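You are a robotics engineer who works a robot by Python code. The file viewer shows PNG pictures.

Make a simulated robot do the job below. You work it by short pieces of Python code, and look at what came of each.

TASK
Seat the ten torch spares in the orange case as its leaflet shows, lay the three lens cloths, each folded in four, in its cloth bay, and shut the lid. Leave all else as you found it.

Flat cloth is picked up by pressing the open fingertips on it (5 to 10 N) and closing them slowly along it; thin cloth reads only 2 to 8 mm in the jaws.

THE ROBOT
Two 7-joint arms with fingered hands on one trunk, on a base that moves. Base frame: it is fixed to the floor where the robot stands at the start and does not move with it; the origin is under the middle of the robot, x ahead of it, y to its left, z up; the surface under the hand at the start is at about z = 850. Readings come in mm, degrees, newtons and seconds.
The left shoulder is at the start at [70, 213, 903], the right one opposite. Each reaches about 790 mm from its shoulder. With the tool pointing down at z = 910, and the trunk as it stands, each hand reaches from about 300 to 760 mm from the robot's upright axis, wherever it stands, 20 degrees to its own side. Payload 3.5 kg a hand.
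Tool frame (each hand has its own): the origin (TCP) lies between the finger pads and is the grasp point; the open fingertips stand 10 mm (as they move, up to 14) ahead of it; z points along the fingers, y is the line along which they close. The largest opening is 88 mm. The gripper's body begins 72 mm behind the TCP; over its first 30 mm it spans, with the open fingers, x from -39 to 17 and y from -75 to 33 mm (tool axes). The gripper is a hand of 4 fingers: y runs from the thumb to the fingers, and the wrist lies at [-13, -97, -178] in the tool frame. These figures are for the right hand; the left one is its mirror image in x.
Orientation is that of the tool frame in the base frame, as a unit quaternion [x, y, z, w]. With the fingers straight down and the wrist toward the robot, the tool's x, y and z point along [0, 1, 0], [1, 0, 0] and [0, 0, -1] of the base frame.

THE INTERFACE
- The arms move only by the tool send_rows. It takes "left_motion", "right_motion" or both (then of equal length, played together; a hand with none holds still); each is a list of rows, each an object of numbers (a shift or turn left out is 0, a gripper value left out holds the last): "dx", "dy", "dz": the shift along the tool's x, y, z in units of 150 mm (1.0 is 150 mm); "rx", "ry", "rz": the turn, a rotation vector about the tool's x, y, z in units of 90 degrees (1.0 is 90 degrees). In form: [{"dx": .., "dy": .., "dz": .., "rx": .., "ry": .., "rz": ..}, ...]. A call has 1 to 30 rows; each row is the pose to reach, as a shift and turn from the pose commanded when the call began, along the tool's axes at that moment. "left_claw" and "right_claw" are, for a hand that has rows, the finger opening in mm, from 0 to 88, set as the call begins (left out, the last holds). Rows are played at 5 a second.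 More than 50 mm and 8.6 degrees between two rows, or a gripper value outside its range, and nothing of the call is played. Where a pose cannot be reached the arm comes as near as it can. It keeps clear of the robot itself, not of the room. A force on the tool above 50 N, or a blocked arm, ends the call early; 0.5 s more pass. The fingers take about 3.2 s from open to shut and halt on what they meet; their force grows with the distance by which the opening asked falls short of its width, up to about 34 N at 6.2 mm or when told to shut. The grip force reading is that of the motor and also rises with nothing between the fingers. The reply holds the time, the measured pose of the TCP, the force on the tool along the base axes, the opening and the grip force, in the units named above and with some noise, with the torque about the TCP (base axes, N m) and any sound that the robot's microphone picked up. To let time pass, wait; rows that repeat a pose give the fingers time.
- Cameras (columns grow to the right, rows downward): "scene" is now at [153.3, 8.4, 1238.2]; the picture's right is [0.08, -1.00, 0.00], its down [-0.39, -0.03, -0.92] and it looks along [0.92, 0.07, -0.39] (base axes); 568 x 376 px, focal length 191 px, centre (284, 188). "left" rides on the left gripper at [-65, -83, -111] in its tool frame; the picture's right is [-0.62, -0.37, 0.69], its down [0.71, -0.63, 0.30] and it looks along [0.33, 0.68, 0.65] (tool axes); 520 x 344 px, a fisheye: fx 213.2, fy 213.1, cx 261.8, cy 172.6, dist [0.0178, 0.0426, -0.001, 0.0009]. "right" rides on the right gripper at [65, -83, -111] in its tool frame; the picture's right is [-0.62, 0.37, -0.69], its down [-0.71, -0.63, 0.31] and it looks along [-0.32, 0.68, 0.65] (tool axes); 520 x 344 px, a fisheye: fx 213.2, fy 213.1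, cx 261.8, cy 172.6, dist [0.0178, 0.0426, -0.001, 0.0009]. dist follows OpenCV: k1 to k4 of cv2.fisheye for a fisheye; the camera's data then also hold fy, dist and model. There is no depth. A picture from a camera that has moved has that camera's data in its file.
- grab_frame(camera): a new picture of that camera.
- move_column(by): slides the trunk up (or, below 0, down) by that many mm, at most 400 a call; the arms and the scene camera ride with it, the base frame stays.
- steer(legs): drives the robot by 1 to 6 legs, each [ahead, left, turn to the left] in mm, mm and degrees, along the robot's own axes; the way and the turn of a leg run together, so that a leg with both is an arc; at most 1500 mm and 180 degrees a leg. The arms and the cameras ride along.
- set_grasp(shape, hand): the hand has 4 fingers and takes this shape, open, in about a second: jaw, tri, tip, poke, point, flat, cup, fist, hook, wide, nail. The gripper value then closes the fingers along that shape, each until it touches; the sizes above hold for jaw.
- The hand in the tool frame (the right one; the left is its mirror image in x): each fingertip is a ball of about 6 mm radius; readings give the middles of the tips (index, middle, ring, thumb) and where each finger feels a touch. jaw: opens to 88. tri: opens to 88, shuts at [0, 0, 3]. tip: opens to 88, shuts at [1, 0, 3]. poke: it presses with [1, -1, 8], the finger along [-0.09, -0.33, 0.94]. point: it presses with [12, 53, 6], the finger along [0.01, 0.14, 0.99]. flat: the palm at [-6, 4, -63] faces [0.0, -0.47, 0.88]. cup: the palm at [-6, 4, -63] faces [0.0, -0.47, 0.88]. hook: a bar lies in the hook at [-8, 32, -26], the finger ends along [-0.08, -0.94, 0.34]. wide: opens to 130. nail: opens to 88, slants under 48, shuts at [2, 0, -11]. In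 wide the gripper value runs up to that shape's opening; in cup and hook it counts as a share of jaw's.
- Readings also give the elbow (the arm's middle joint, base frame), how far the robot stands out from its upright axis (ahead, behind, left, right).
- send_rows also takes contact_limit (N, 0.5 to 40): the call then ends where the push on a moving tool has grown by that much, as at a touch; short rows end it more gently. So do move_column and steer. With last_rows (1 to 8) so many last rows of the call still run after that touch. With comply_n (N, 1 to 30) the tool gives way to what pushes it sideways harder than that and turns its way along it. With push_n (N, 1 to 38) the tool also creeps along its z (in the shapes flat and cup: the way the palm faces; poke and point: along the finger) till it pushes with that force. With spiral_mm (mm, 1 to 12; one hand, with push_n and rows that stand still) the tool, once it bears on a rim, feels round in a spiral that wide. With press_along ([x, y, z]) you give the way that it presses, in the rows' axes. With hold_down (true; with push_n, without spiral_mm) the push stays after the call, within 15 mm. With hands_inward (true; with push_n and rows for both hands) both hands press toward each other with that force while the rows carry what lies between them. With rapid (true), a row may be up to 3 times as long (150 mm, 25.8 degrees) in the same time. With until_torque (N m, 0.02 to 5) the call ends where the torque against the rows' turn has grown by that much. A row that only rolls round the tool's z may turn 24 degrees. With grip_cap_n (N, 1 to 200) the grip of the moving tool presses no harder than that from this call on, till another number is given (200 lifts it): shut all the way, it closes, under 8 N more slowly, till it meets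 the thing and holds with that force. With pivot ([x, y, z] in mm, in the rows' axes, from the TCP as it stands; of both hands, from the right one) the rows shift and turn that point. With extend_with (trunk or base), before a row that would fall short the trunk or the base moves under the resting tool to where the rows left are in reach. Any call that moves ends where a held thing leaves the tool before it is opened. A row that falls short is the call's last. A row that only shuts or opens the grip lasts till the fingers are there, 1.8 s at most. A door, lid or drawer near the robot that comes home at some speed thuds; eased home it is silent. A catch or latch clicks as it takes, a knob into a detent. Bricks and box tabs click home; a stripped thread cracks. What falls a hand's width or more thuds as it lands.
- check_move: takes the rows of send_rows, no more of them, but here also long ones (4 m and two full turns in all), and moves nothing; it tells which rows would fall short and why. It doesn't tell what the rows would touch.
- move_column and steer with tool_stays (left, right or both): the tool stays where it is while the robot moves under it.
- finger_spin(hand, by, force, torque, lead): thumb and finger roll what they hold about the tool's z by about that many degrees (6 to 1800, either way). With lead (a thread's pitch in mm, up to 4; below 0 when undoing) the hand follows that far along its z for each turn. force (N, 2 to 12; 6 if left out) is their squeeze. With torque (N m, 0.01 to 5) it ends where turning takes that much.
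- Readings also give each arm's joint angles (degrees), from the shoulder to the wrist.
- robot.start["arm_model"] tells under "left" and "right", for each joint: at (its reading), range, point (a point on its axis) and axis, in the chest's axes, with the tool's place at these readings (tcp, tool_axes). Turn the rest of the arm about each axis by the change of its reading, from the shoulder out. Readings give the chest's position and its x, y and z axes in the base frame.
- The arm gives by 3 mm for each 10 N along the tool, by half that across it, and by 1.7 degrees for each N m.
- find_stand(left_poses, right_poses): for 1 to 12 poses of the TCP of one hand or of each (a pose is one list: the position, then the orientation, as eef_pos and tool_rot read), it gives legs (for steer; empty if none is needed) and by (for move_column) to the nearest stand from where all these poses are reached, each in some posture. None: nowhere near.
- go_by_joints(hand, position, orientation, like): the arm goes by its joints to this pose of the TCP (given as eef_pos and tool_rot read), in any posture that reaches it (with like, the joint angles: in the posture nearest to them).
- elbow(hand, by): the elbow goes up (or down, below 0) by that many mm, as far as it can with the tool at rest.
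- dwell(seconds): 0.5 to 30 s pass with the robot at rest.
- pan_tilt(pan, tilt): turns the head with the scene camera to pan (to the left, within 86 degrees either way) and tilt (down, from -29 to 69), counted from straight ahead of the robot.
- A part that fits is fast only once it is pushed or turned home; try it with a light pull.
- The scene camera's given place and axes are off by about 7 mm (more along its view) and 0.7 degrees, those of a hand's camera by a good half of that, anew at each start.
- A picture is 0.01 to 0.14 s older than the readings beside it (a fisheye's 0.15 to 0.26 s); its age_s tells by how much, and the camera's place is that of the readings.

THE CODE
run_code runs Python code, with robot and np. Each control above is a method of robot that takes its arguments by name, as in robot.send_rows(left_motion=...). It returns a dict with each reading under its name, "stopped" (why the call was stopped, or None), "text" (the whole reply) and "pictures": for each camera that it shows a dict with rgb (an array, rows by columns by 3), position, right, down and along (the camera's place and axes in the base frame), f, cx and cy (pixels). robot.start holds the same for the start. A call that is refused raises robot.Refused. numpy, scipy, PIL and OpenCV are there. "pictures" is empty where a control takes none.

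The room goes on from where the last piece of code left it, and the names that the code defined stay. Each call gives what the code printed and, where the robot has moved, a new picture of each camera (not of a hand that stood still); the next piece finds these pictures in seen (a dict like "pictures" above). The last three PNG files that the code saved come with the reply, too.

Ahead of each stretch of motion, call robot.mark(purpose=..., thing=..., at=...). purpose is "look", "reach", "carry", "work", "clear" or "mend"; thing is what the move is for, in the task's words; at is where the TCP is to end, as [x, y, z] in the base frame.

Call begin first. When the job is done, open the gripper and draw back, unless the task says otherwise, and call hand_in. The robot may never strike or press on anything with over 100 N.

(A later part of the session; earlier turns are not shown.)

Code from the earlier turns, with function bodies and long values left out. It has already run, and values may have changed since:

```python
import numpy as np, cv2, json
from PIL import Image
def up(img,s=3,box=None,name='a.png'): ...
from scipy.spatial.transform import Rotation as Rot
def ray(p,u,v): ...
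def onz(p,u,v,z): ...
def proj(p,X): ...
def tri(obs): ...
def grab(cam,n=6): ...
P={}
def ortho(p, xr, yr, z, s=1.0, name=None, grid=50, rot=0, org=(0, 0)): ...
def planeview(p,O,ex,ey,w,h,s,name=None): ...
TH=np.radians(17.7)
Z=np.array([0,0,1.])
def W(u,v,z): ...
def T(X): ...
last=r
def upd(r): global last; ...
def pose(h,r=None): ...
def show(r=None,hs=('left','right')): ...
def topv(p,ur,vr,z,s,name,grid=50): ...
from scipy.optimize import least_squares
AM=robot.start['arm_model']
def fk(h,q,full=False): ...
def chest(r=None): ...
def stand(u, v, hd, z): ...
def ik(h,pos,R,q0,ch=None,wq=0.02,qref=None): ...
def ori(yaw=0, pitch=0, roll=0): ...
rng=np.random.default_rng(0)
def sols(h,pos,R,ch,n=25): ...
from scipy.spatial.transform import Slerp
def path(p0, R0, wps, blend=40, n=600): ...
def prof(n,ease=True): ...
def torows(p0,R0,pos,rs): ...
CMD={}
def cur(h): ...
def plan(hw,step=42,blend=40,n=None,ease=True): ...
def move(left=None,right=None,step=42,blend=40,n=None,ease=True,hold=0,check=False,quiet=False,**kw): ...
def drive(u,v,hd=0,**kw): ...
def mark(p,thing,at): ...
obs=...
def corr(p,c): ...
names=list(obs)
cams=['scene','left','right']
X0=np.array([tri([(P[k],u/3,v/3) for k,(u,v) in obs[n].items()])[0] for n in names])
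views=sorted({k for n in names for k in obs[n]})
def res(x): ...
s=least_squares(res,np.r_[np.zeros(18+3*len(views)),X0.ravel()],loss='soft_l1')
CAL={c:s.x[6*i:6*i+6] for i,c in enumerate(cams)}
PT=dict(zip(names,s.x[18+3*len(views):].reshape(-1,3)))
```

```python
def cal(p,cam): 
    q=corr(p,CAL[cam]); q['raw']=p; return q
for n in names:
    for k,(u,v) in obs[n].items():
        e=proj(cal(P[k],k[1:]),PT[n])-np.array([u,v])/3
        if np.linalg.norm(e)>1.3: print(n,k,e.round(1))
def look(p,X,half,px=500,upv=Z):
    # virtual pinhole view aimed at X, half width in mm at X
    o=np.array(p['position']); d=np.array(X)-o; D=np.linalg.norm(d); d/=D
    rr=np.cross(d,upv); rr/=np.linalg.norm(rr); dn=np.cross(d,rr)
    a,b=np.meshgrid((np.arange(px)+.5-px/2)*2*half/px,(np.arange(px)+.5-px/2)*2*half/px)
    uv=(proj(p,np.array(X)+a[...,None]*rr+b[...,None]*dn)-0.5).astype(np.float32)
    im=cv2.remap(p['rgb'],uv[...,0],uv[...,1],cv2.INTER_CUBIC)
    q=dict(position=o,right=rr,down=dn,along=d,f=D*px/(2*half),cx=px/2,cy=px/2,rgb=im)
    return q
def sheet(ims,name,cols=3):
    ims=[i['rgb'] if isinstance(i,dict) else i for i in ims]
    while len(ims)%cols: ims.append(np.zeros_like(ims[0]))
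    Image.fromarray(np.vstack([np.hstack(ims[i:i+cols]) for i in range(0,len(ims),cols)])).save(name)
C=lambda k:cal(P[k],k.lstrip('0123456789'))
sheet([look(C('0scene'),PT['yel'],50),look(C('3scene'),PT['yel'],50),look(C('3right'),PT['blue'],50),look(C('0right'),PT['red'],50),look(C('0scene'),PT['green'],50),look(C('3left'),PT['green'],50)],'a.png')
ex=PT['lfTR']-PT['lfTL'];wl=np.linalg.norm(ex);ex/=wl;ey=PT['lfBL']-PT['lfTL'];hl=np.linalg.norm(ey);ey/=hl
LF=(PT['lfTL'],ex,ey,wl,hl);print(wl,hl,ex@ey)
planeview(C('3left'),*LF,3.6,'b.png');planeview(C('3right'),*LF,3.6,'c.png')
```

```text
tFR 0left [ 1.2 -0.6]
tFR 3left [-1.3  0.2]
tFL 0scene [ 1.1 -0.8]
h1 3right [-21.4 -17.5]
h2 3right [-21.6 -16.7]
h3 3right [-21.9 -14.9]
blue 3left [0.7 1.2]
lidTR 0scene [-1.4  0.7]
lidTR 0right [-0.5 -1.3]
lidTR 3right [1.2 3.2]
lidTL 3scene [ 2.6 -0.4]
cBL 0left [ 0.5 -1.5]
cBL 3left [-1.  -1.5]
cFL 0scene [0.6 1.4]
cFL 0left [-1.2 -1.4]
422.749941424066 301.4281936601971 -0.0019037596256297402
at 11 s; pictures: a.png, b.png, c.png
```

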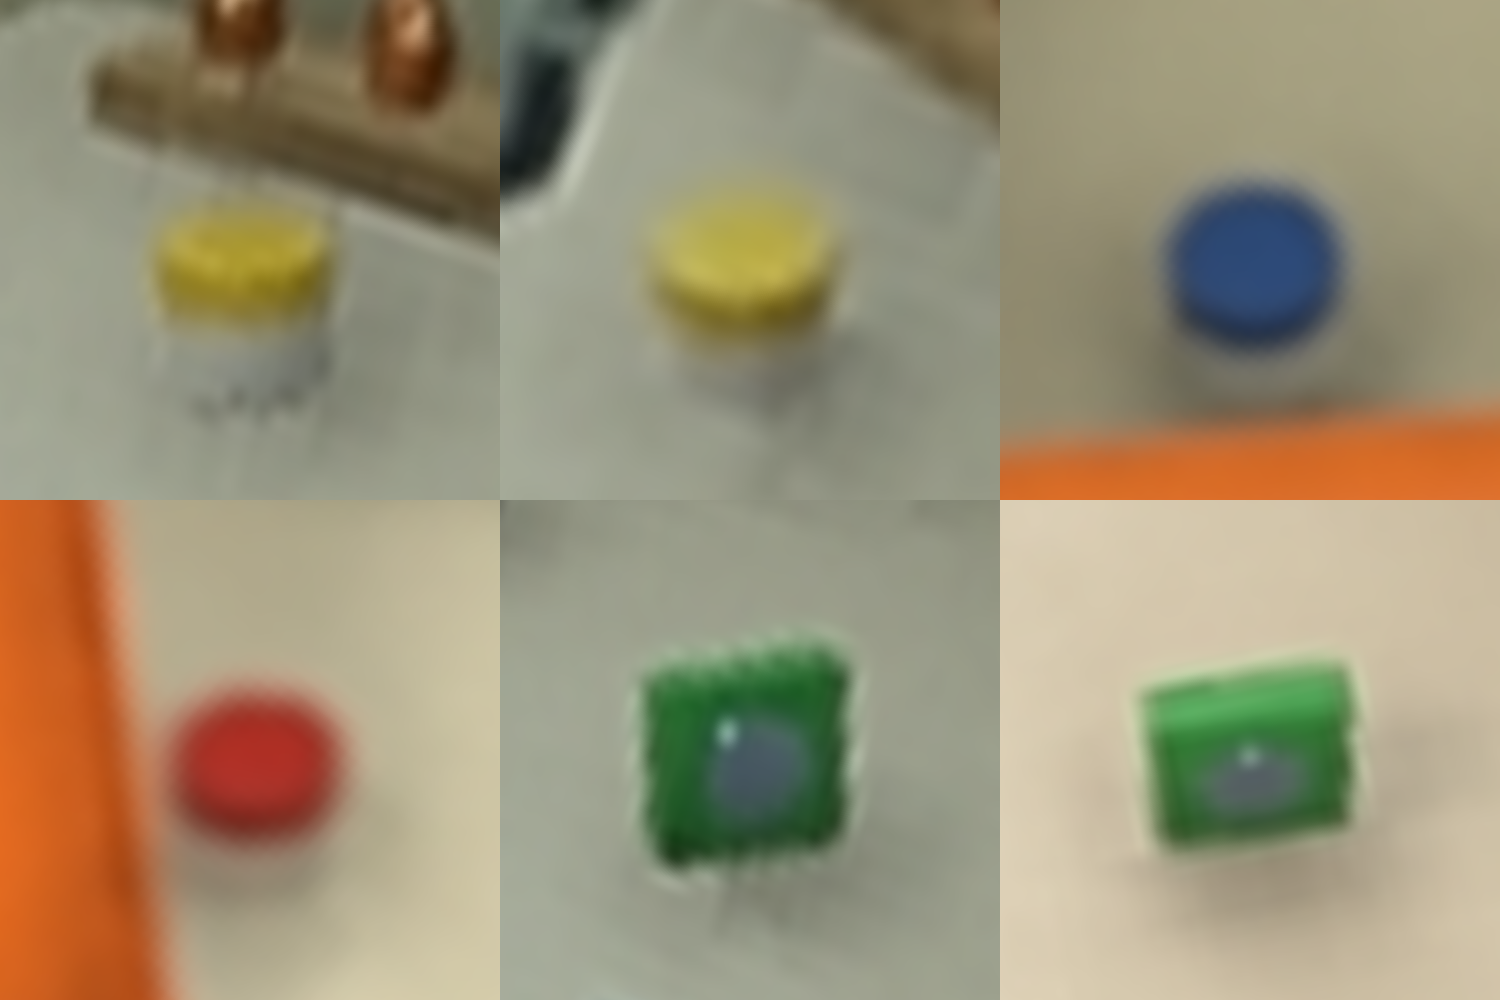

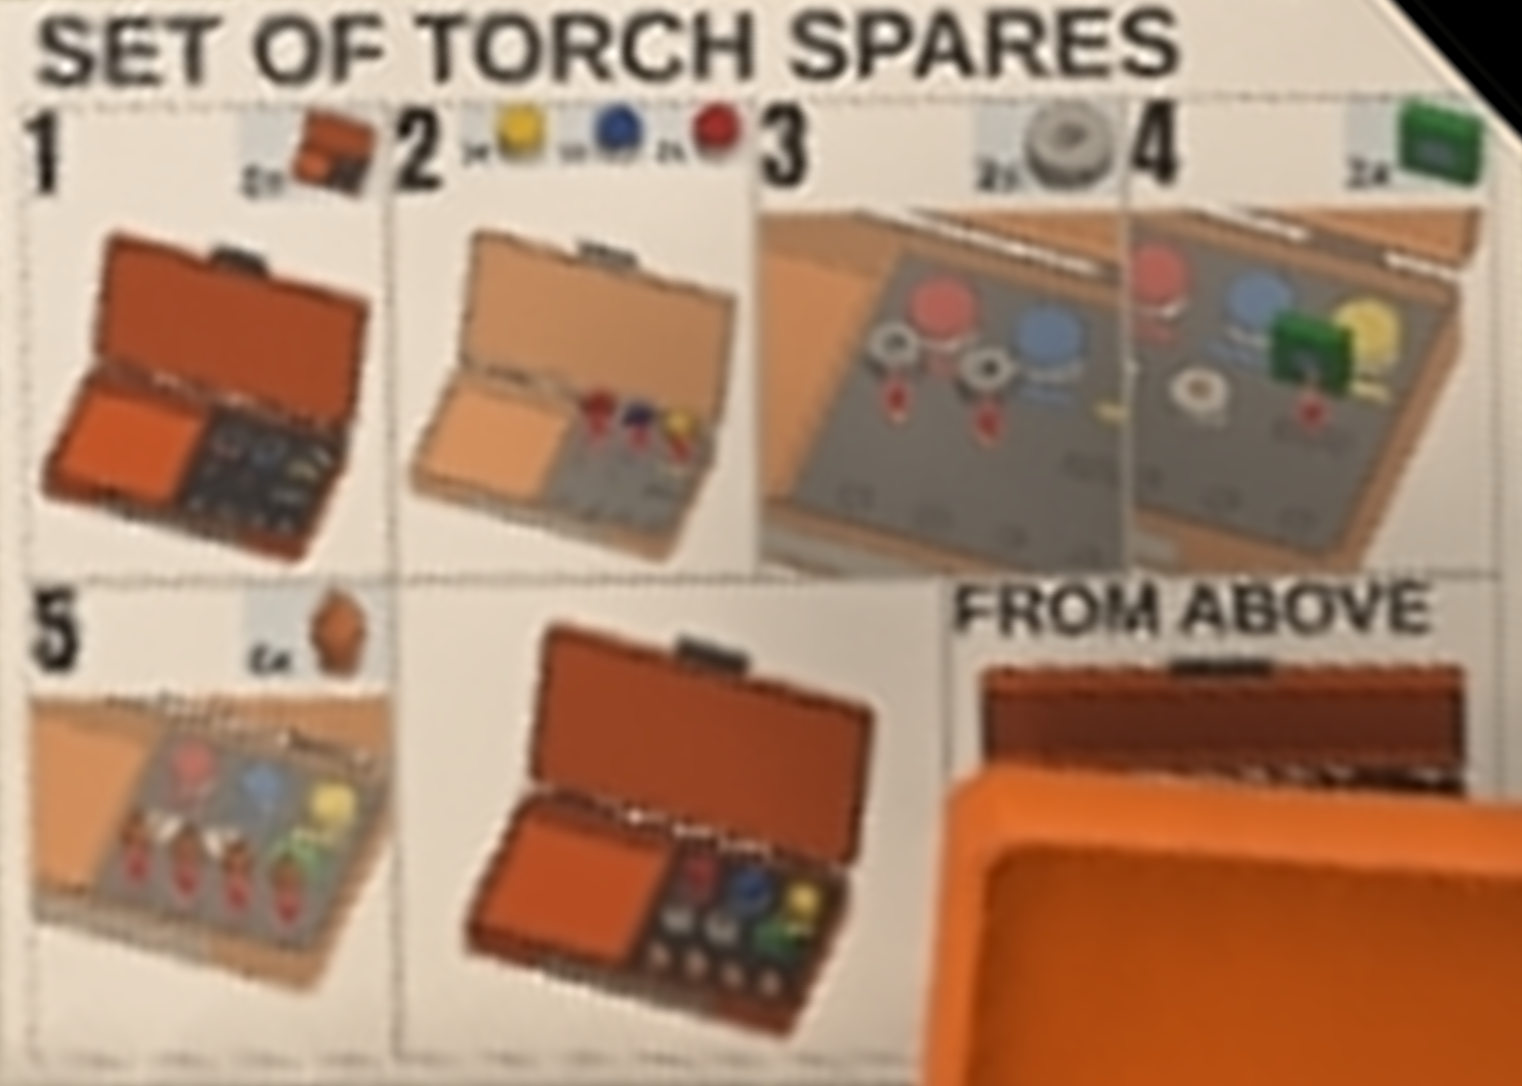

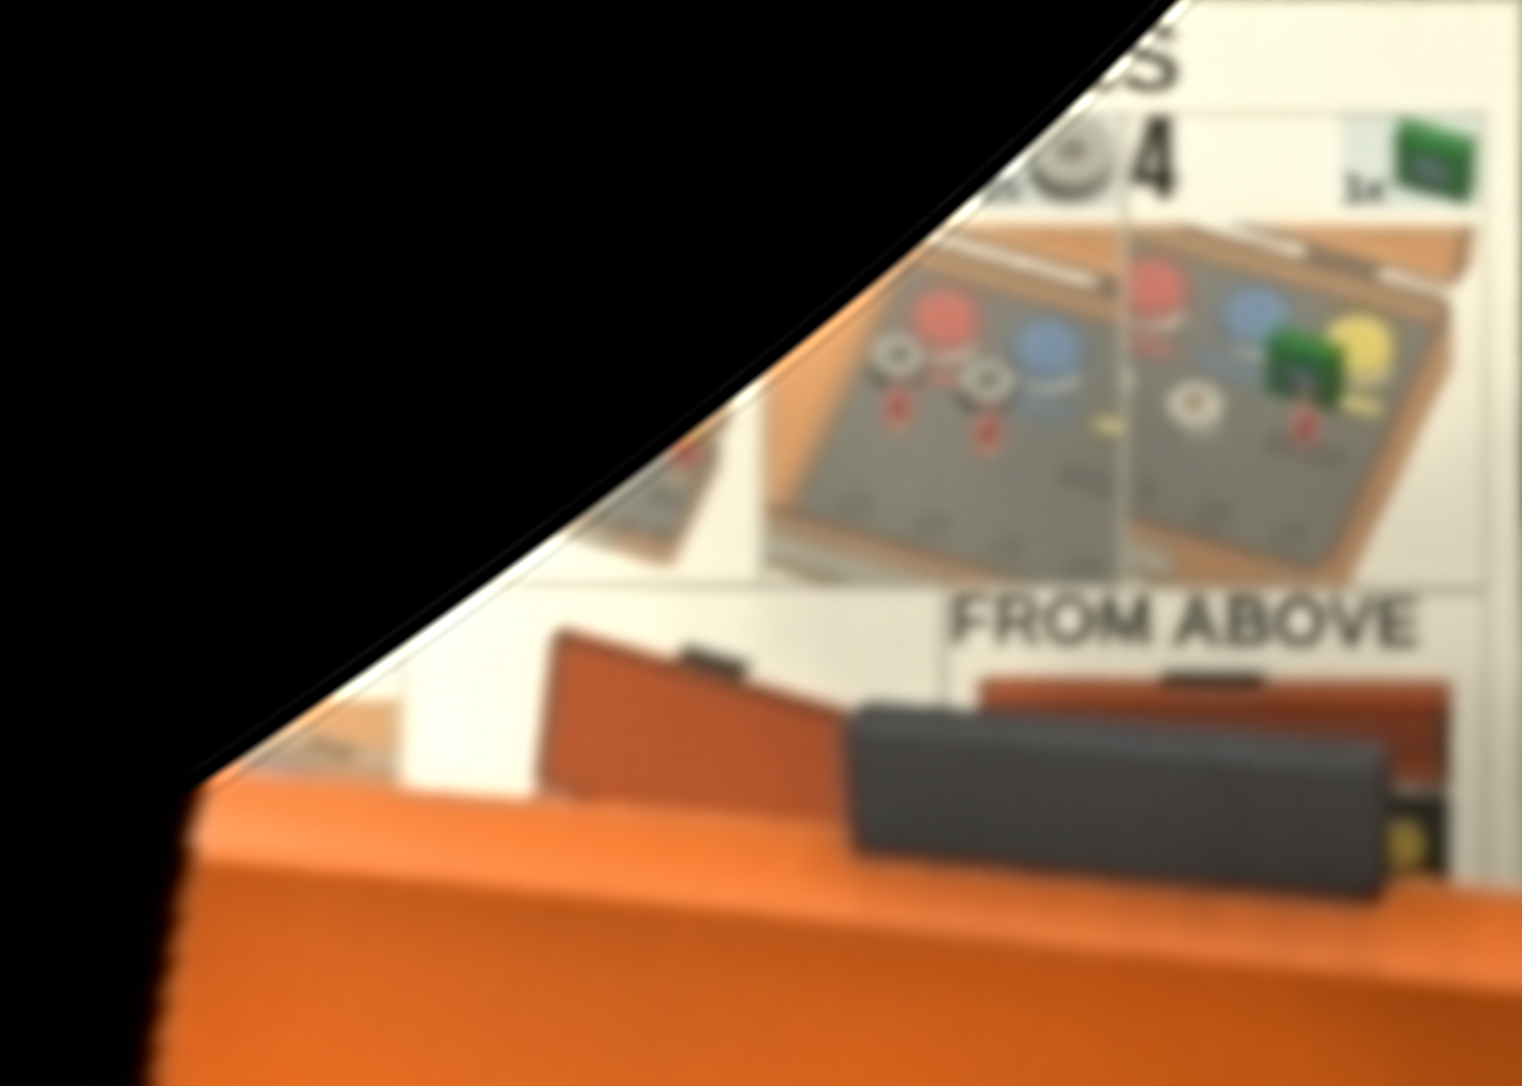

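```python
obs['h4']['3right']=obs['h3']['3right'];obs['h3']['3right']=obs['h2']['3right'];obs['h2']['3right']=obs['h1'].pop('3right')
del obs['lidTR']['3right'], obs['lidTL']['3scene']
s=least_squares(res,s.x,loss='soft_l1')
CAL={c:s.x[6*i:6*i+6] for i,c in enumerate(cams)}
print({c:v.round(2) for c,v in CAL.items()},np.sqrt(np.mean(s.fun**2)))
PT=dict(zip(names,s.x[18+3*len(views):].reshape(-1,3)))
print({n:T(PT[n]).tolist() for n in names})
def t3(*a): X,e=tri([(C(k),u/3,v/3) for k,u,v in a]); return T(X),e
print('FL foot',T(onz(C('2scene'),515/3,1044/3,0)),T(onz(C('3scene'),515/3,1035/3,0)),T(onz(C('1scene'),682/3,957/3,0)))
print('FR foot',T(onz(C('2scene'),1138/3,942/3,0)))
print('table FR',T(onz(C('2scene'),1396/3,733/3,850)),'BR',T(onz(C('3scene'),1333/3,598/3,850)),'BL',T(onz(C('2scene'),428/3,520/3,850)),'front',T(onz(C('3scene'),200/3,880/3,850)),T(onz(C('3scene'),1200/3,1107/3,850)))
print('wall right',T(onz(C('2scene'),1470/3,1120/3,100)),T(onz(C('2scene'),1320/3,1120/3,0)))
mark('look','orange case',pose('right')[0])
upd(robot.pan_tilt(pan=-5,tilt=66))
P['4scene']=grab('scene'); up(P['4scene']['rgb'],3,None,'s.png')
```

```text
{'scene': array([ 1.98, -0.71,  5.  ,  0.78, -0.15, -0.1 ]), 'left': array([ 0.81,  0.45, -0.18,  0.52, -0.05, -0.15]), 'right': array([-0.08, -1.01,  0.17, -0.58, -0.17,  0.08])} 0.6317445891245123
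{'tBR': [763.2, 75.3, 849.4], 'tFR': [511.7, 81.0, 851.9], 'tFL': [514.9, 327.3, 851.6], 'tBL': [764.7, 322.2, 851.8], 'pBR': [761.4, 365.2, 851.3], 'pFR': [511.2, 371.1, 851.3], 'pBL': [763.7, 609.7, 851.5], 'h1': [555.5, -184.7, 881.4], 'h2': [556.1, -226.7, 880.6], 'h3': [555.7, -268.9, 880.8], 'h4': [555.8, -311.0, 881.0], 'sR': [652.7, -189.5, 880.2], 'sB': [653.4, -247.4, 879.8], 'sY': [653.2, -305.2, 880.3], 'pR': [680.8, -188.8, 881.0], 'pB': [680.9, -246.9, 880.4], 'pY': [680.0, -304.6, 881.2], 'slot': [613.7, -299.2, 880.5], 'lfTR': [1069.1, -168.6, 1116.4], 'lfTL': [1026.5, 250.8, 1116.1], 'lfBL': [878.7, 235.7, 854.2], 'w1': [842.3, 584.4, 860.3], 'w2': [951.5, 609.9, 859.5], 'blue': [1010.7, -290.2, 879.3], 'red': [832.6, -394.7, 883.1], 'yel': [969.0, 489.0, 876.2], 'green': [842.6, 334.0, 871.6], 'lidTR': [801.9, -345.9, 1087.6], 'lidTL': [805.2, 23.8, 1087.5], 'cBR': [720.7, -343.9, 896.5], 'cBL': [718.7, 23.8, 897.4], 'cFR': [524.4, -342.0, 900.2], 'cFL': [524.5, 24.8, 895.1]}
FL foot [512.5 609.5   0. ] [521.3 597.8   0. ] [520.1 602.7   0. ]
FR foot [ 517.1 -732.4    0. ]
table FR [ 481.9 -780.   850. ] BR [1166.6 -786.8  850. ] BL [1154.4  662.9  850. ] front [482.6 585.  850. ] [ 479.9 -397.6  850. ]
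wall right [  160.9 -1120.1   100. ] [ 198.7 -920.5    0. ]
at 12 s; pictures: scene, s.png
```

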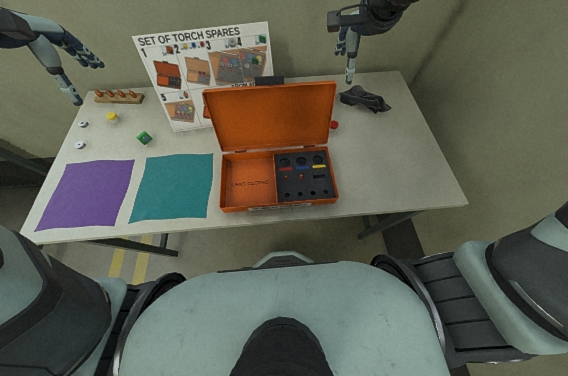

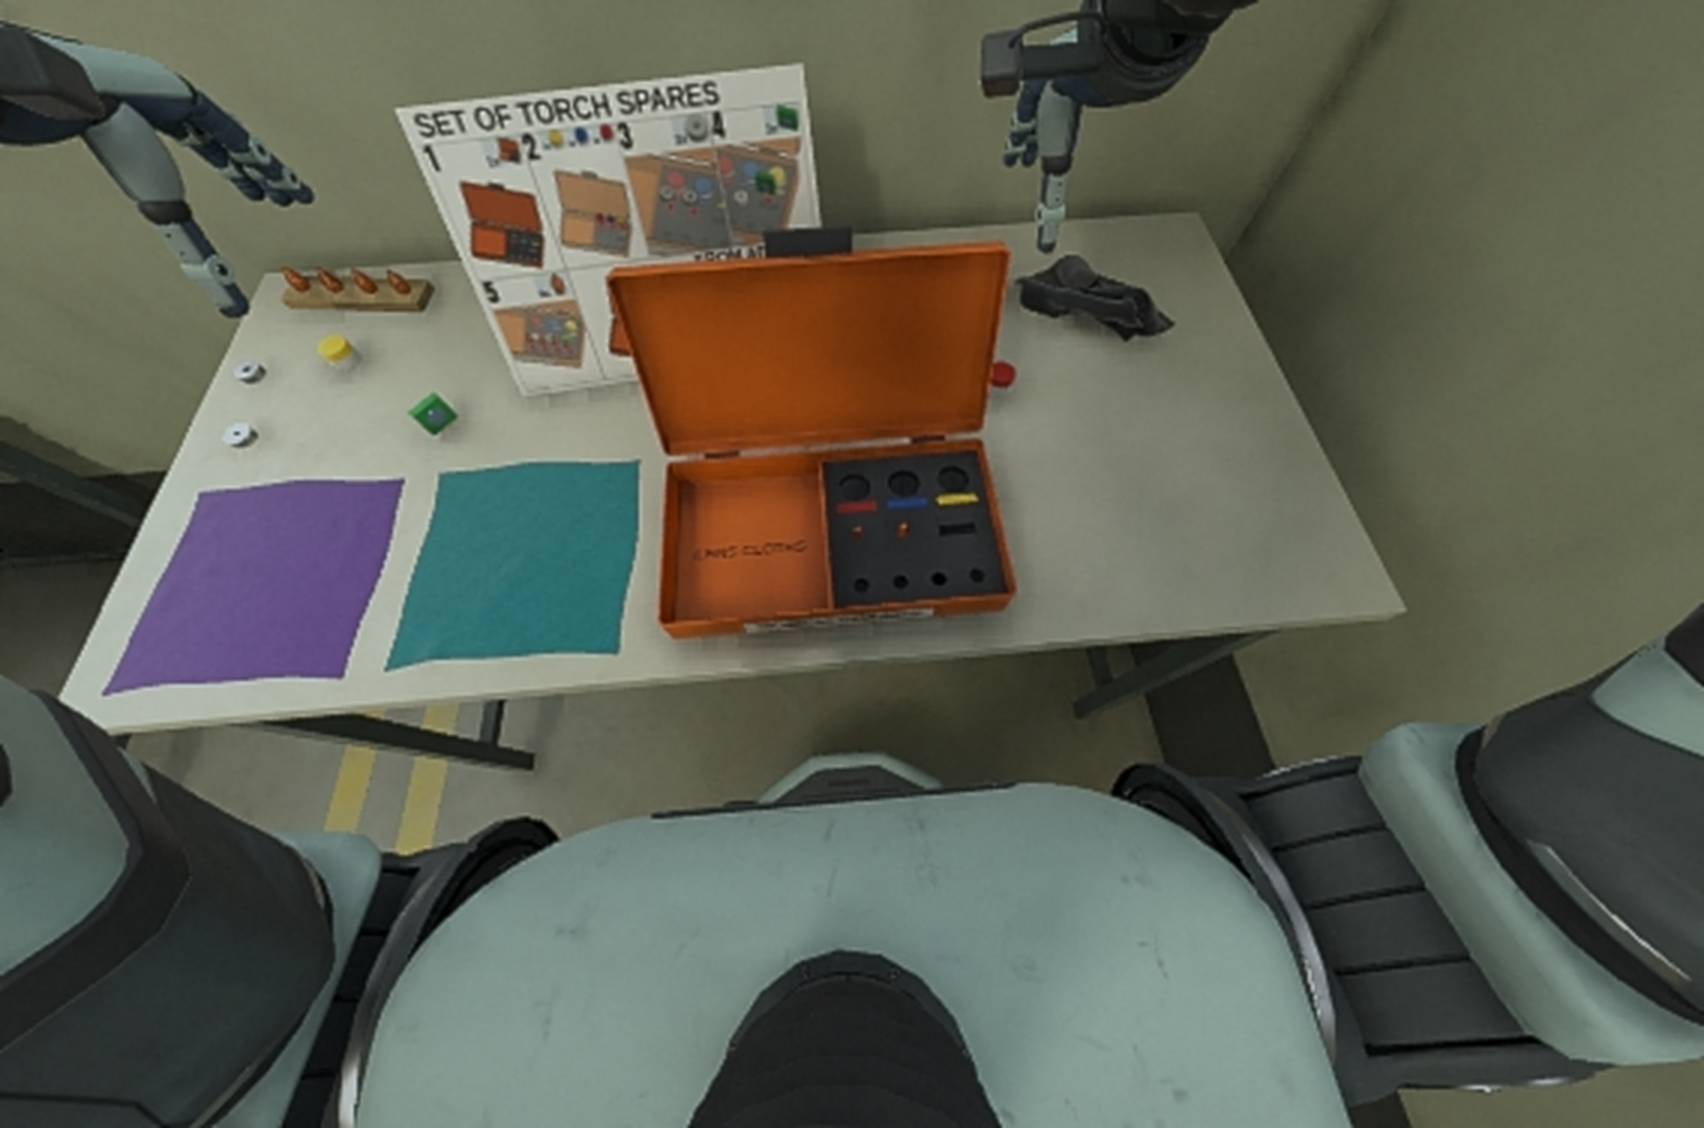

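```python
S4=C('4scene'); print(T(S4['position']))
for z in (1300,1250,1200,1000,850): print('chest front',z,T(onz(S4,840/3,797/3,z)))
for z in (300,200,100): print('base front',z,T(onz(S4,845/3,753/3,z)))
topv(S4,(450,1200),(-800,700),850,1.1,'a.png')
def best(h,pos,R,ch,q0=None):
    q0=q0 if q0 is not None else ([110,15,20,80,15,5,-20] if h=='right' else [110,15,-20,80,-15,5,20])
    return ik(h,pos,R,np.array(q0,float),ch,wq=0.01)
for ub,vb in ((205,-146),(280,-250),(300,-250),(320,-250),(320,-300)):
    ch=stand(ub,vb,0,1182)
    print(ub,vb)
    for nm,p,R in (('red',W(833,-395,875),ori(45)),('blue45',W(1011,-290,875),ori(45)),('blue30',W(1011,-290,875),ori(30)),('blue20',W(1011,-290,875),ori(20)),('pockR',W(681,-189,890),ori(45)),('pockB',W(681,-247,890),ori(45)),('pockB hi',W(660,-247,960),ori(45))):
        print('  ',nm,best('right',p,R,ch))
```

```text
[ 322.1 -155.8 1449.5]
chest front 1300 [ 328.9 -153.2 1300. ]
chest front 1250 [ 331.1 -152.4 1250. ]
chest front 1200 [ 333.3 -151.5 1200. ]
chest front 1000 [ 342.3 -148.1 1000. ]
chest front 850 [ 349.1 -145.5  850. ]
base front 300 [ 451.  -151.8  300. ]
base front 200 [ 462.2 -151.5  200. ]
base front 100 [ 473.4 -151.2  100. ]
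205 -146
   red (array([106.,  24.,  13.,  63., -17., -26., -58.]), 0.0, array([ 541. , -475.5, 1231.2]))
   blue45 (array([ 83.,   3.,  32.,  11.,   0., -41., -60.]), 86.0, array([ 562.7, -360.1, 1121.2]))
   blue30 (array([ 83.,   1.,  23.,  11.,   0., -35., -41.]), 71.9, array([ 562.3, -352.9, 1119.8]))
   blue20 (array([ 83.,  -1.,  15.,  11.,   0., -32., -26.]), 65.0, array([ 562. , -347.1, 1119.3]))
   pockR (array([122.,  11.,  27., 112.,   2.,  14., -46.]), 0.0, array([ 534.4, -404.1, 1314.1]))
   pockB (array([124.,  20.,  20., 114.,  -2.,  11., -55.]), 0.0, array([ 521.4, -450.2, 1315.5]))
   pockB hi (array([137.,  24.,  23., 123.,   5.,   6., -51.]), 0.0, array([ 479.1, -469. , 1364.6]))
280 -250
   red (array([117.,  19.,  16.,  94.,  -8.,  -4., -57.]), 0.0, array([ 610.7, -553.8, 1284.7]))
   blue45 (array([ 82.,  -7.,  26.,  11.,   0., -41., -49.]), 28.9, array([ 633.4, -417. , 1118.7]))
   blue30 (array([ 83.,  -9.,  15.,  11.,   0., -36., -28.]), 16.8, array([ 631.5, -407.6, 1118. ]))
   blue20 (array([ 83., -12.,   5.,  11.,   0., -34., -11.]), 11.7, array([ 629.9, -400.3, 1117.8]))
   pockR (array([122.,  -5.,  41., 117.,  17.,  25., -25.]), 0.0, array([ 607.7, -419.1, 1317.3]))
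   pockB (array([123.,   5.,  35., 124.,  11.,  27., -35.]), 0.0, array([ 608.9, -472.1, 1322. ]))
   pockB hi (array([136.,   8.,  41., 132.,  17.,  20., -26.]), 0.0, array([ 567.6, -486.2, 1379.6]))
300 -250
   red (array([119.,  21.,  16.,  99.,  -8.,  -0., -59.]), 0.0, array([ 625.2, -561.1, 1291.7]))
   blue45 (array([ 82.,  -7.,  26.,  11.,   0., -43., -49.]), 12.1, array([ 653.1, -416. , 1118. ]))
   blue30 (array([ 84.,  -9.,  16.,  15.,   1., -36., -28.]), 0.1, array([ 653.2, -407.9, 1125.5]))
   blue20 (array([ 90., -10.,  16.,  27.,   8., -27., -21.]), 0.0, array([ 656.6, -403.1, 1155.6]))
   pockR (array([122.,  -6.,  43., 121.,  19.,  28., -22.]), 0.0, array([ 625.6, -414.4, 1319.7]))
   pockB (array([123.,   4.,  36., 128.,  13.,  31., -33.]), 0.0, array([ 628.2, -469.2, 1323.5]))
   pockB hi (array([137.,   7.,  43., 136.,  19.,  23., -23.]), 0.0, array([ 584.1, -481.1, 1384. ]))
320 -250
   red (array([120.,  22.,  15., 104.,  -7.,   3., -60.]), 0.0, array([ 639.7, -568.6, 1297.4]))
   blue45 (array([ 89.,  -4.,  22.,  26.,  -4., -36., -43.]), 0.0, array([ 680.7, -431.6, 1151.3]))
   blue30 (array([ 96.,  -5.,  21.,  40.,   4., -22., -31.]), 0.0, array([ 681.7, -426.6, 1186.2]))
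   blue20 (array([ 98.,  -7.,  22.,  44.,  11., -17., -24.]), 0.0, array([ 680.1, -417.2, 1194.9]))
   pockR (array([123.,  -7.,  44., 124.,  22.,  31., -18.]), 0.0, array([ 643.2, -407.7, 1321.7]))
   pockB (array([123.,   3.,  37., 131.,  15.,  34., -30.]), 0.0, array([ 647.6, -464. , 1324.6]))
   pockB hi (array([138.,   6.,  44., 139.,  21.,  26., -19.]), 0.0, array([ 600. , -473.2, 1388.8]))
320 -300
   red (array([119.,  16.,  20., 104.,  -4.,   6., -54.]), 0.0, array([ 651.5, -585. , 1296.9]))
   blue45 (array([ 82., -12.,  23.,  11.,  -0., -41., -42.]), 4.3, array([ 667.6, -440.8, 1117.8]))
   blue30 (array([ 91., -13.,  18.,  29.,   5., -27., -27.]), 0.0, array([ 673.7, -439. , 1160.3]))
   blue20 (array([ 93., -15.,  19.,  32.,  13., -22., -19.]), 0.0, array([ 671.3, -428.5, 1169.7]))
   pockR (array([122., -15.,  49., 116.,  27.,  26., -13.]), 0.0, array([ 635.6, -418.2, 1313.9]))
   pockB (array([123.,  -6.,  43., 125.,  21.,  31., -20.]), 0.0, array([ 644.2, -464.6, 1322.5]))
   pockB hi (array([137.,  -3.,  51., 133.,  25.,  23., -10.]), 0.0, array([ 600.6, -476.1, 1385. ]))
at 12 s; pictures: a.png
```

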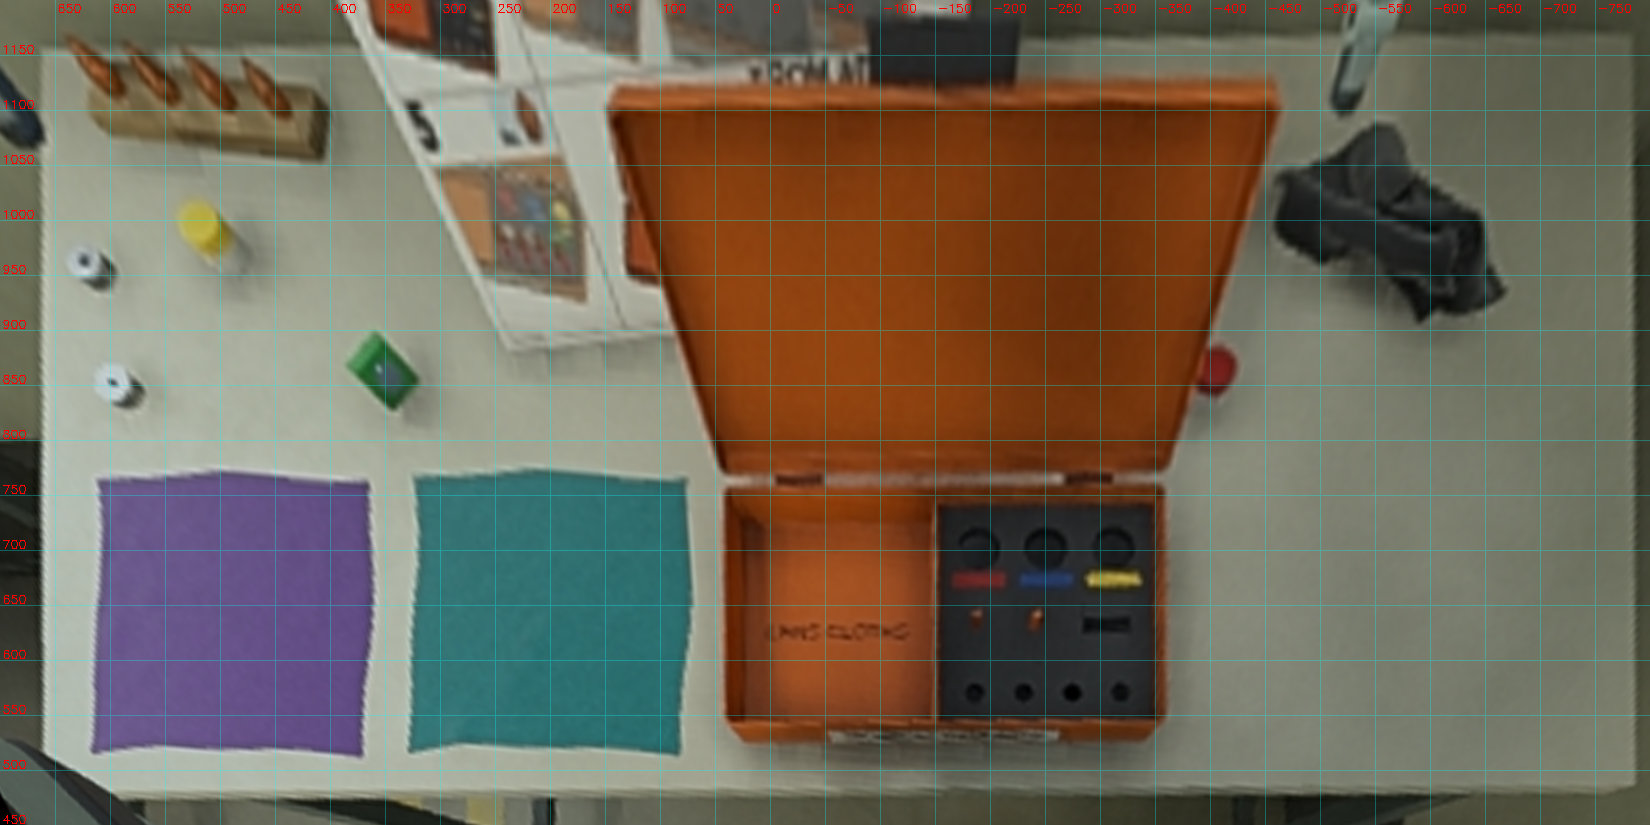

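```python
mark('reach','red torch spare',W(833,-405,950))
drive(314,-250,9); show()
upd(robot.set_grasp(shape='tri',hand='right')); print(last['right_fingertips'])
wp=[(W(825,-440,1150),ori(35)),(W(820,-440,1010),ori(45)),(W(826,-410,950),ori(45))]
move(right=wp,check=True)
```

```text
stand [ 314.4 -251.2] 9.0 stopped None
t 14.1 stopped: None base [375.9, -143.7, 26.7] chest z 1183.3
left uvz [ 723.4  133.5 1218.1] q [0.525, 0.851, -0.003, -0.005] F [0.0, -0.1, -0.4] M [0.01, -0.01, 0.01] w 87.6 g 0.1 J [165.5, -15.1, -50.0, 107.8, -52.0, -27.5, 1.3] elb [ 447.7  -70.4 1459.9]
right uvz [ 867.9 -341.1 1178.6] q [0.526, 0.85, 0.0, 0.002] F [-0.3, 0.0, -0.5] M [0.01, -0.06, -0.02] w 87.6 g 0.0 J [164.9, 12.3, 21.2, 104.6, 26.7, -23.7, -7.5] elb [ 523.6 -487.4 1456.9]
[[6.6, 49.0, 1.7], [-6.6, 50.2, 2.7], [-21.0, -5.8, -43.9], [-0.1, -50.9, 1.0]]
every row is in reach
right fingertips at the last pose, as now bent (base frame): [[928.0, -93.0, 948.0], [940.0, -99.0, 947.0], [927.0, -155.0, 994.0], [888.0, -184.0, 949.0]]
at 15 s; pictures: scene, right, left
```

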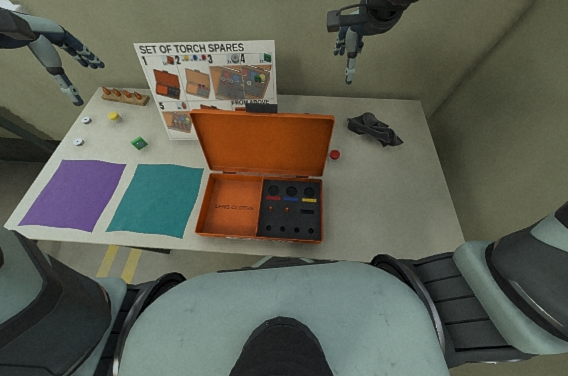

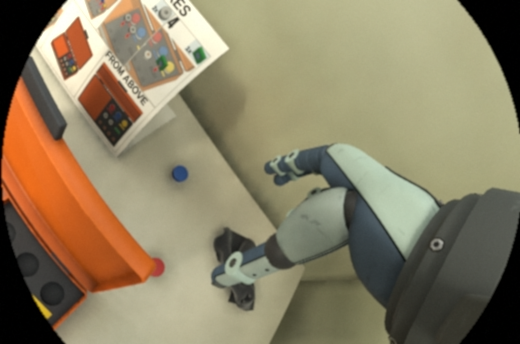

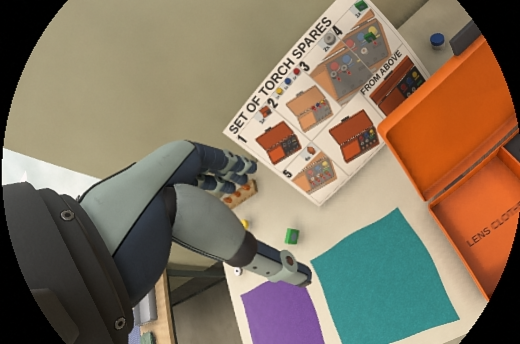

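```python
for c in cams: P['5'+c]=grab(c)
a=planeview(C('5right'),LF[0]+250*LF[1]+150*LF[2],LF[1],LF[2],175,155,4.5); b=planeview(C('5left'),LF[0]+250*LF[1]+150*LF[2],LF[1],LF[2],175,155,4.5)
sheet([a,b],'a.png',2)
mark('reach','red torch spare',W(826,-410,950))
wp=[(W(835,-440,1160),ori(30)),(W(820,-445,1030),ori(45)),(W(826,-410,950),ori(45))]
move(right=wp,right_claw=58)
P['6right']=grab('right');P['6scene']=grab('scene')
up(P['6right']['rgb'],3,None,'r.png');up(P['6scene']['rgb'],3,None,'s.png')
```

```text
t 17.5 stopped: None base [375.9, -143.8, 26.7] chest z 1183.1
right uvz [ 826.5 -411.   949.4] q [0.235, 0.972, 0.0, -0.001] F [0.0, 0.0, 0.1] M [-0.01, 0.0, -0.01] w 55.9 g 0.1 J [140.4, 46.1, 14.5, 117.4, 11.2, -1.1, -66.6] elb [ 601.5 -631.9 1327.2]
  > right joints allow a turn about the tool's z of: [270.0, -180.0]
at 17 s; pictures: scene, right, a.png, r.png, s.png
```

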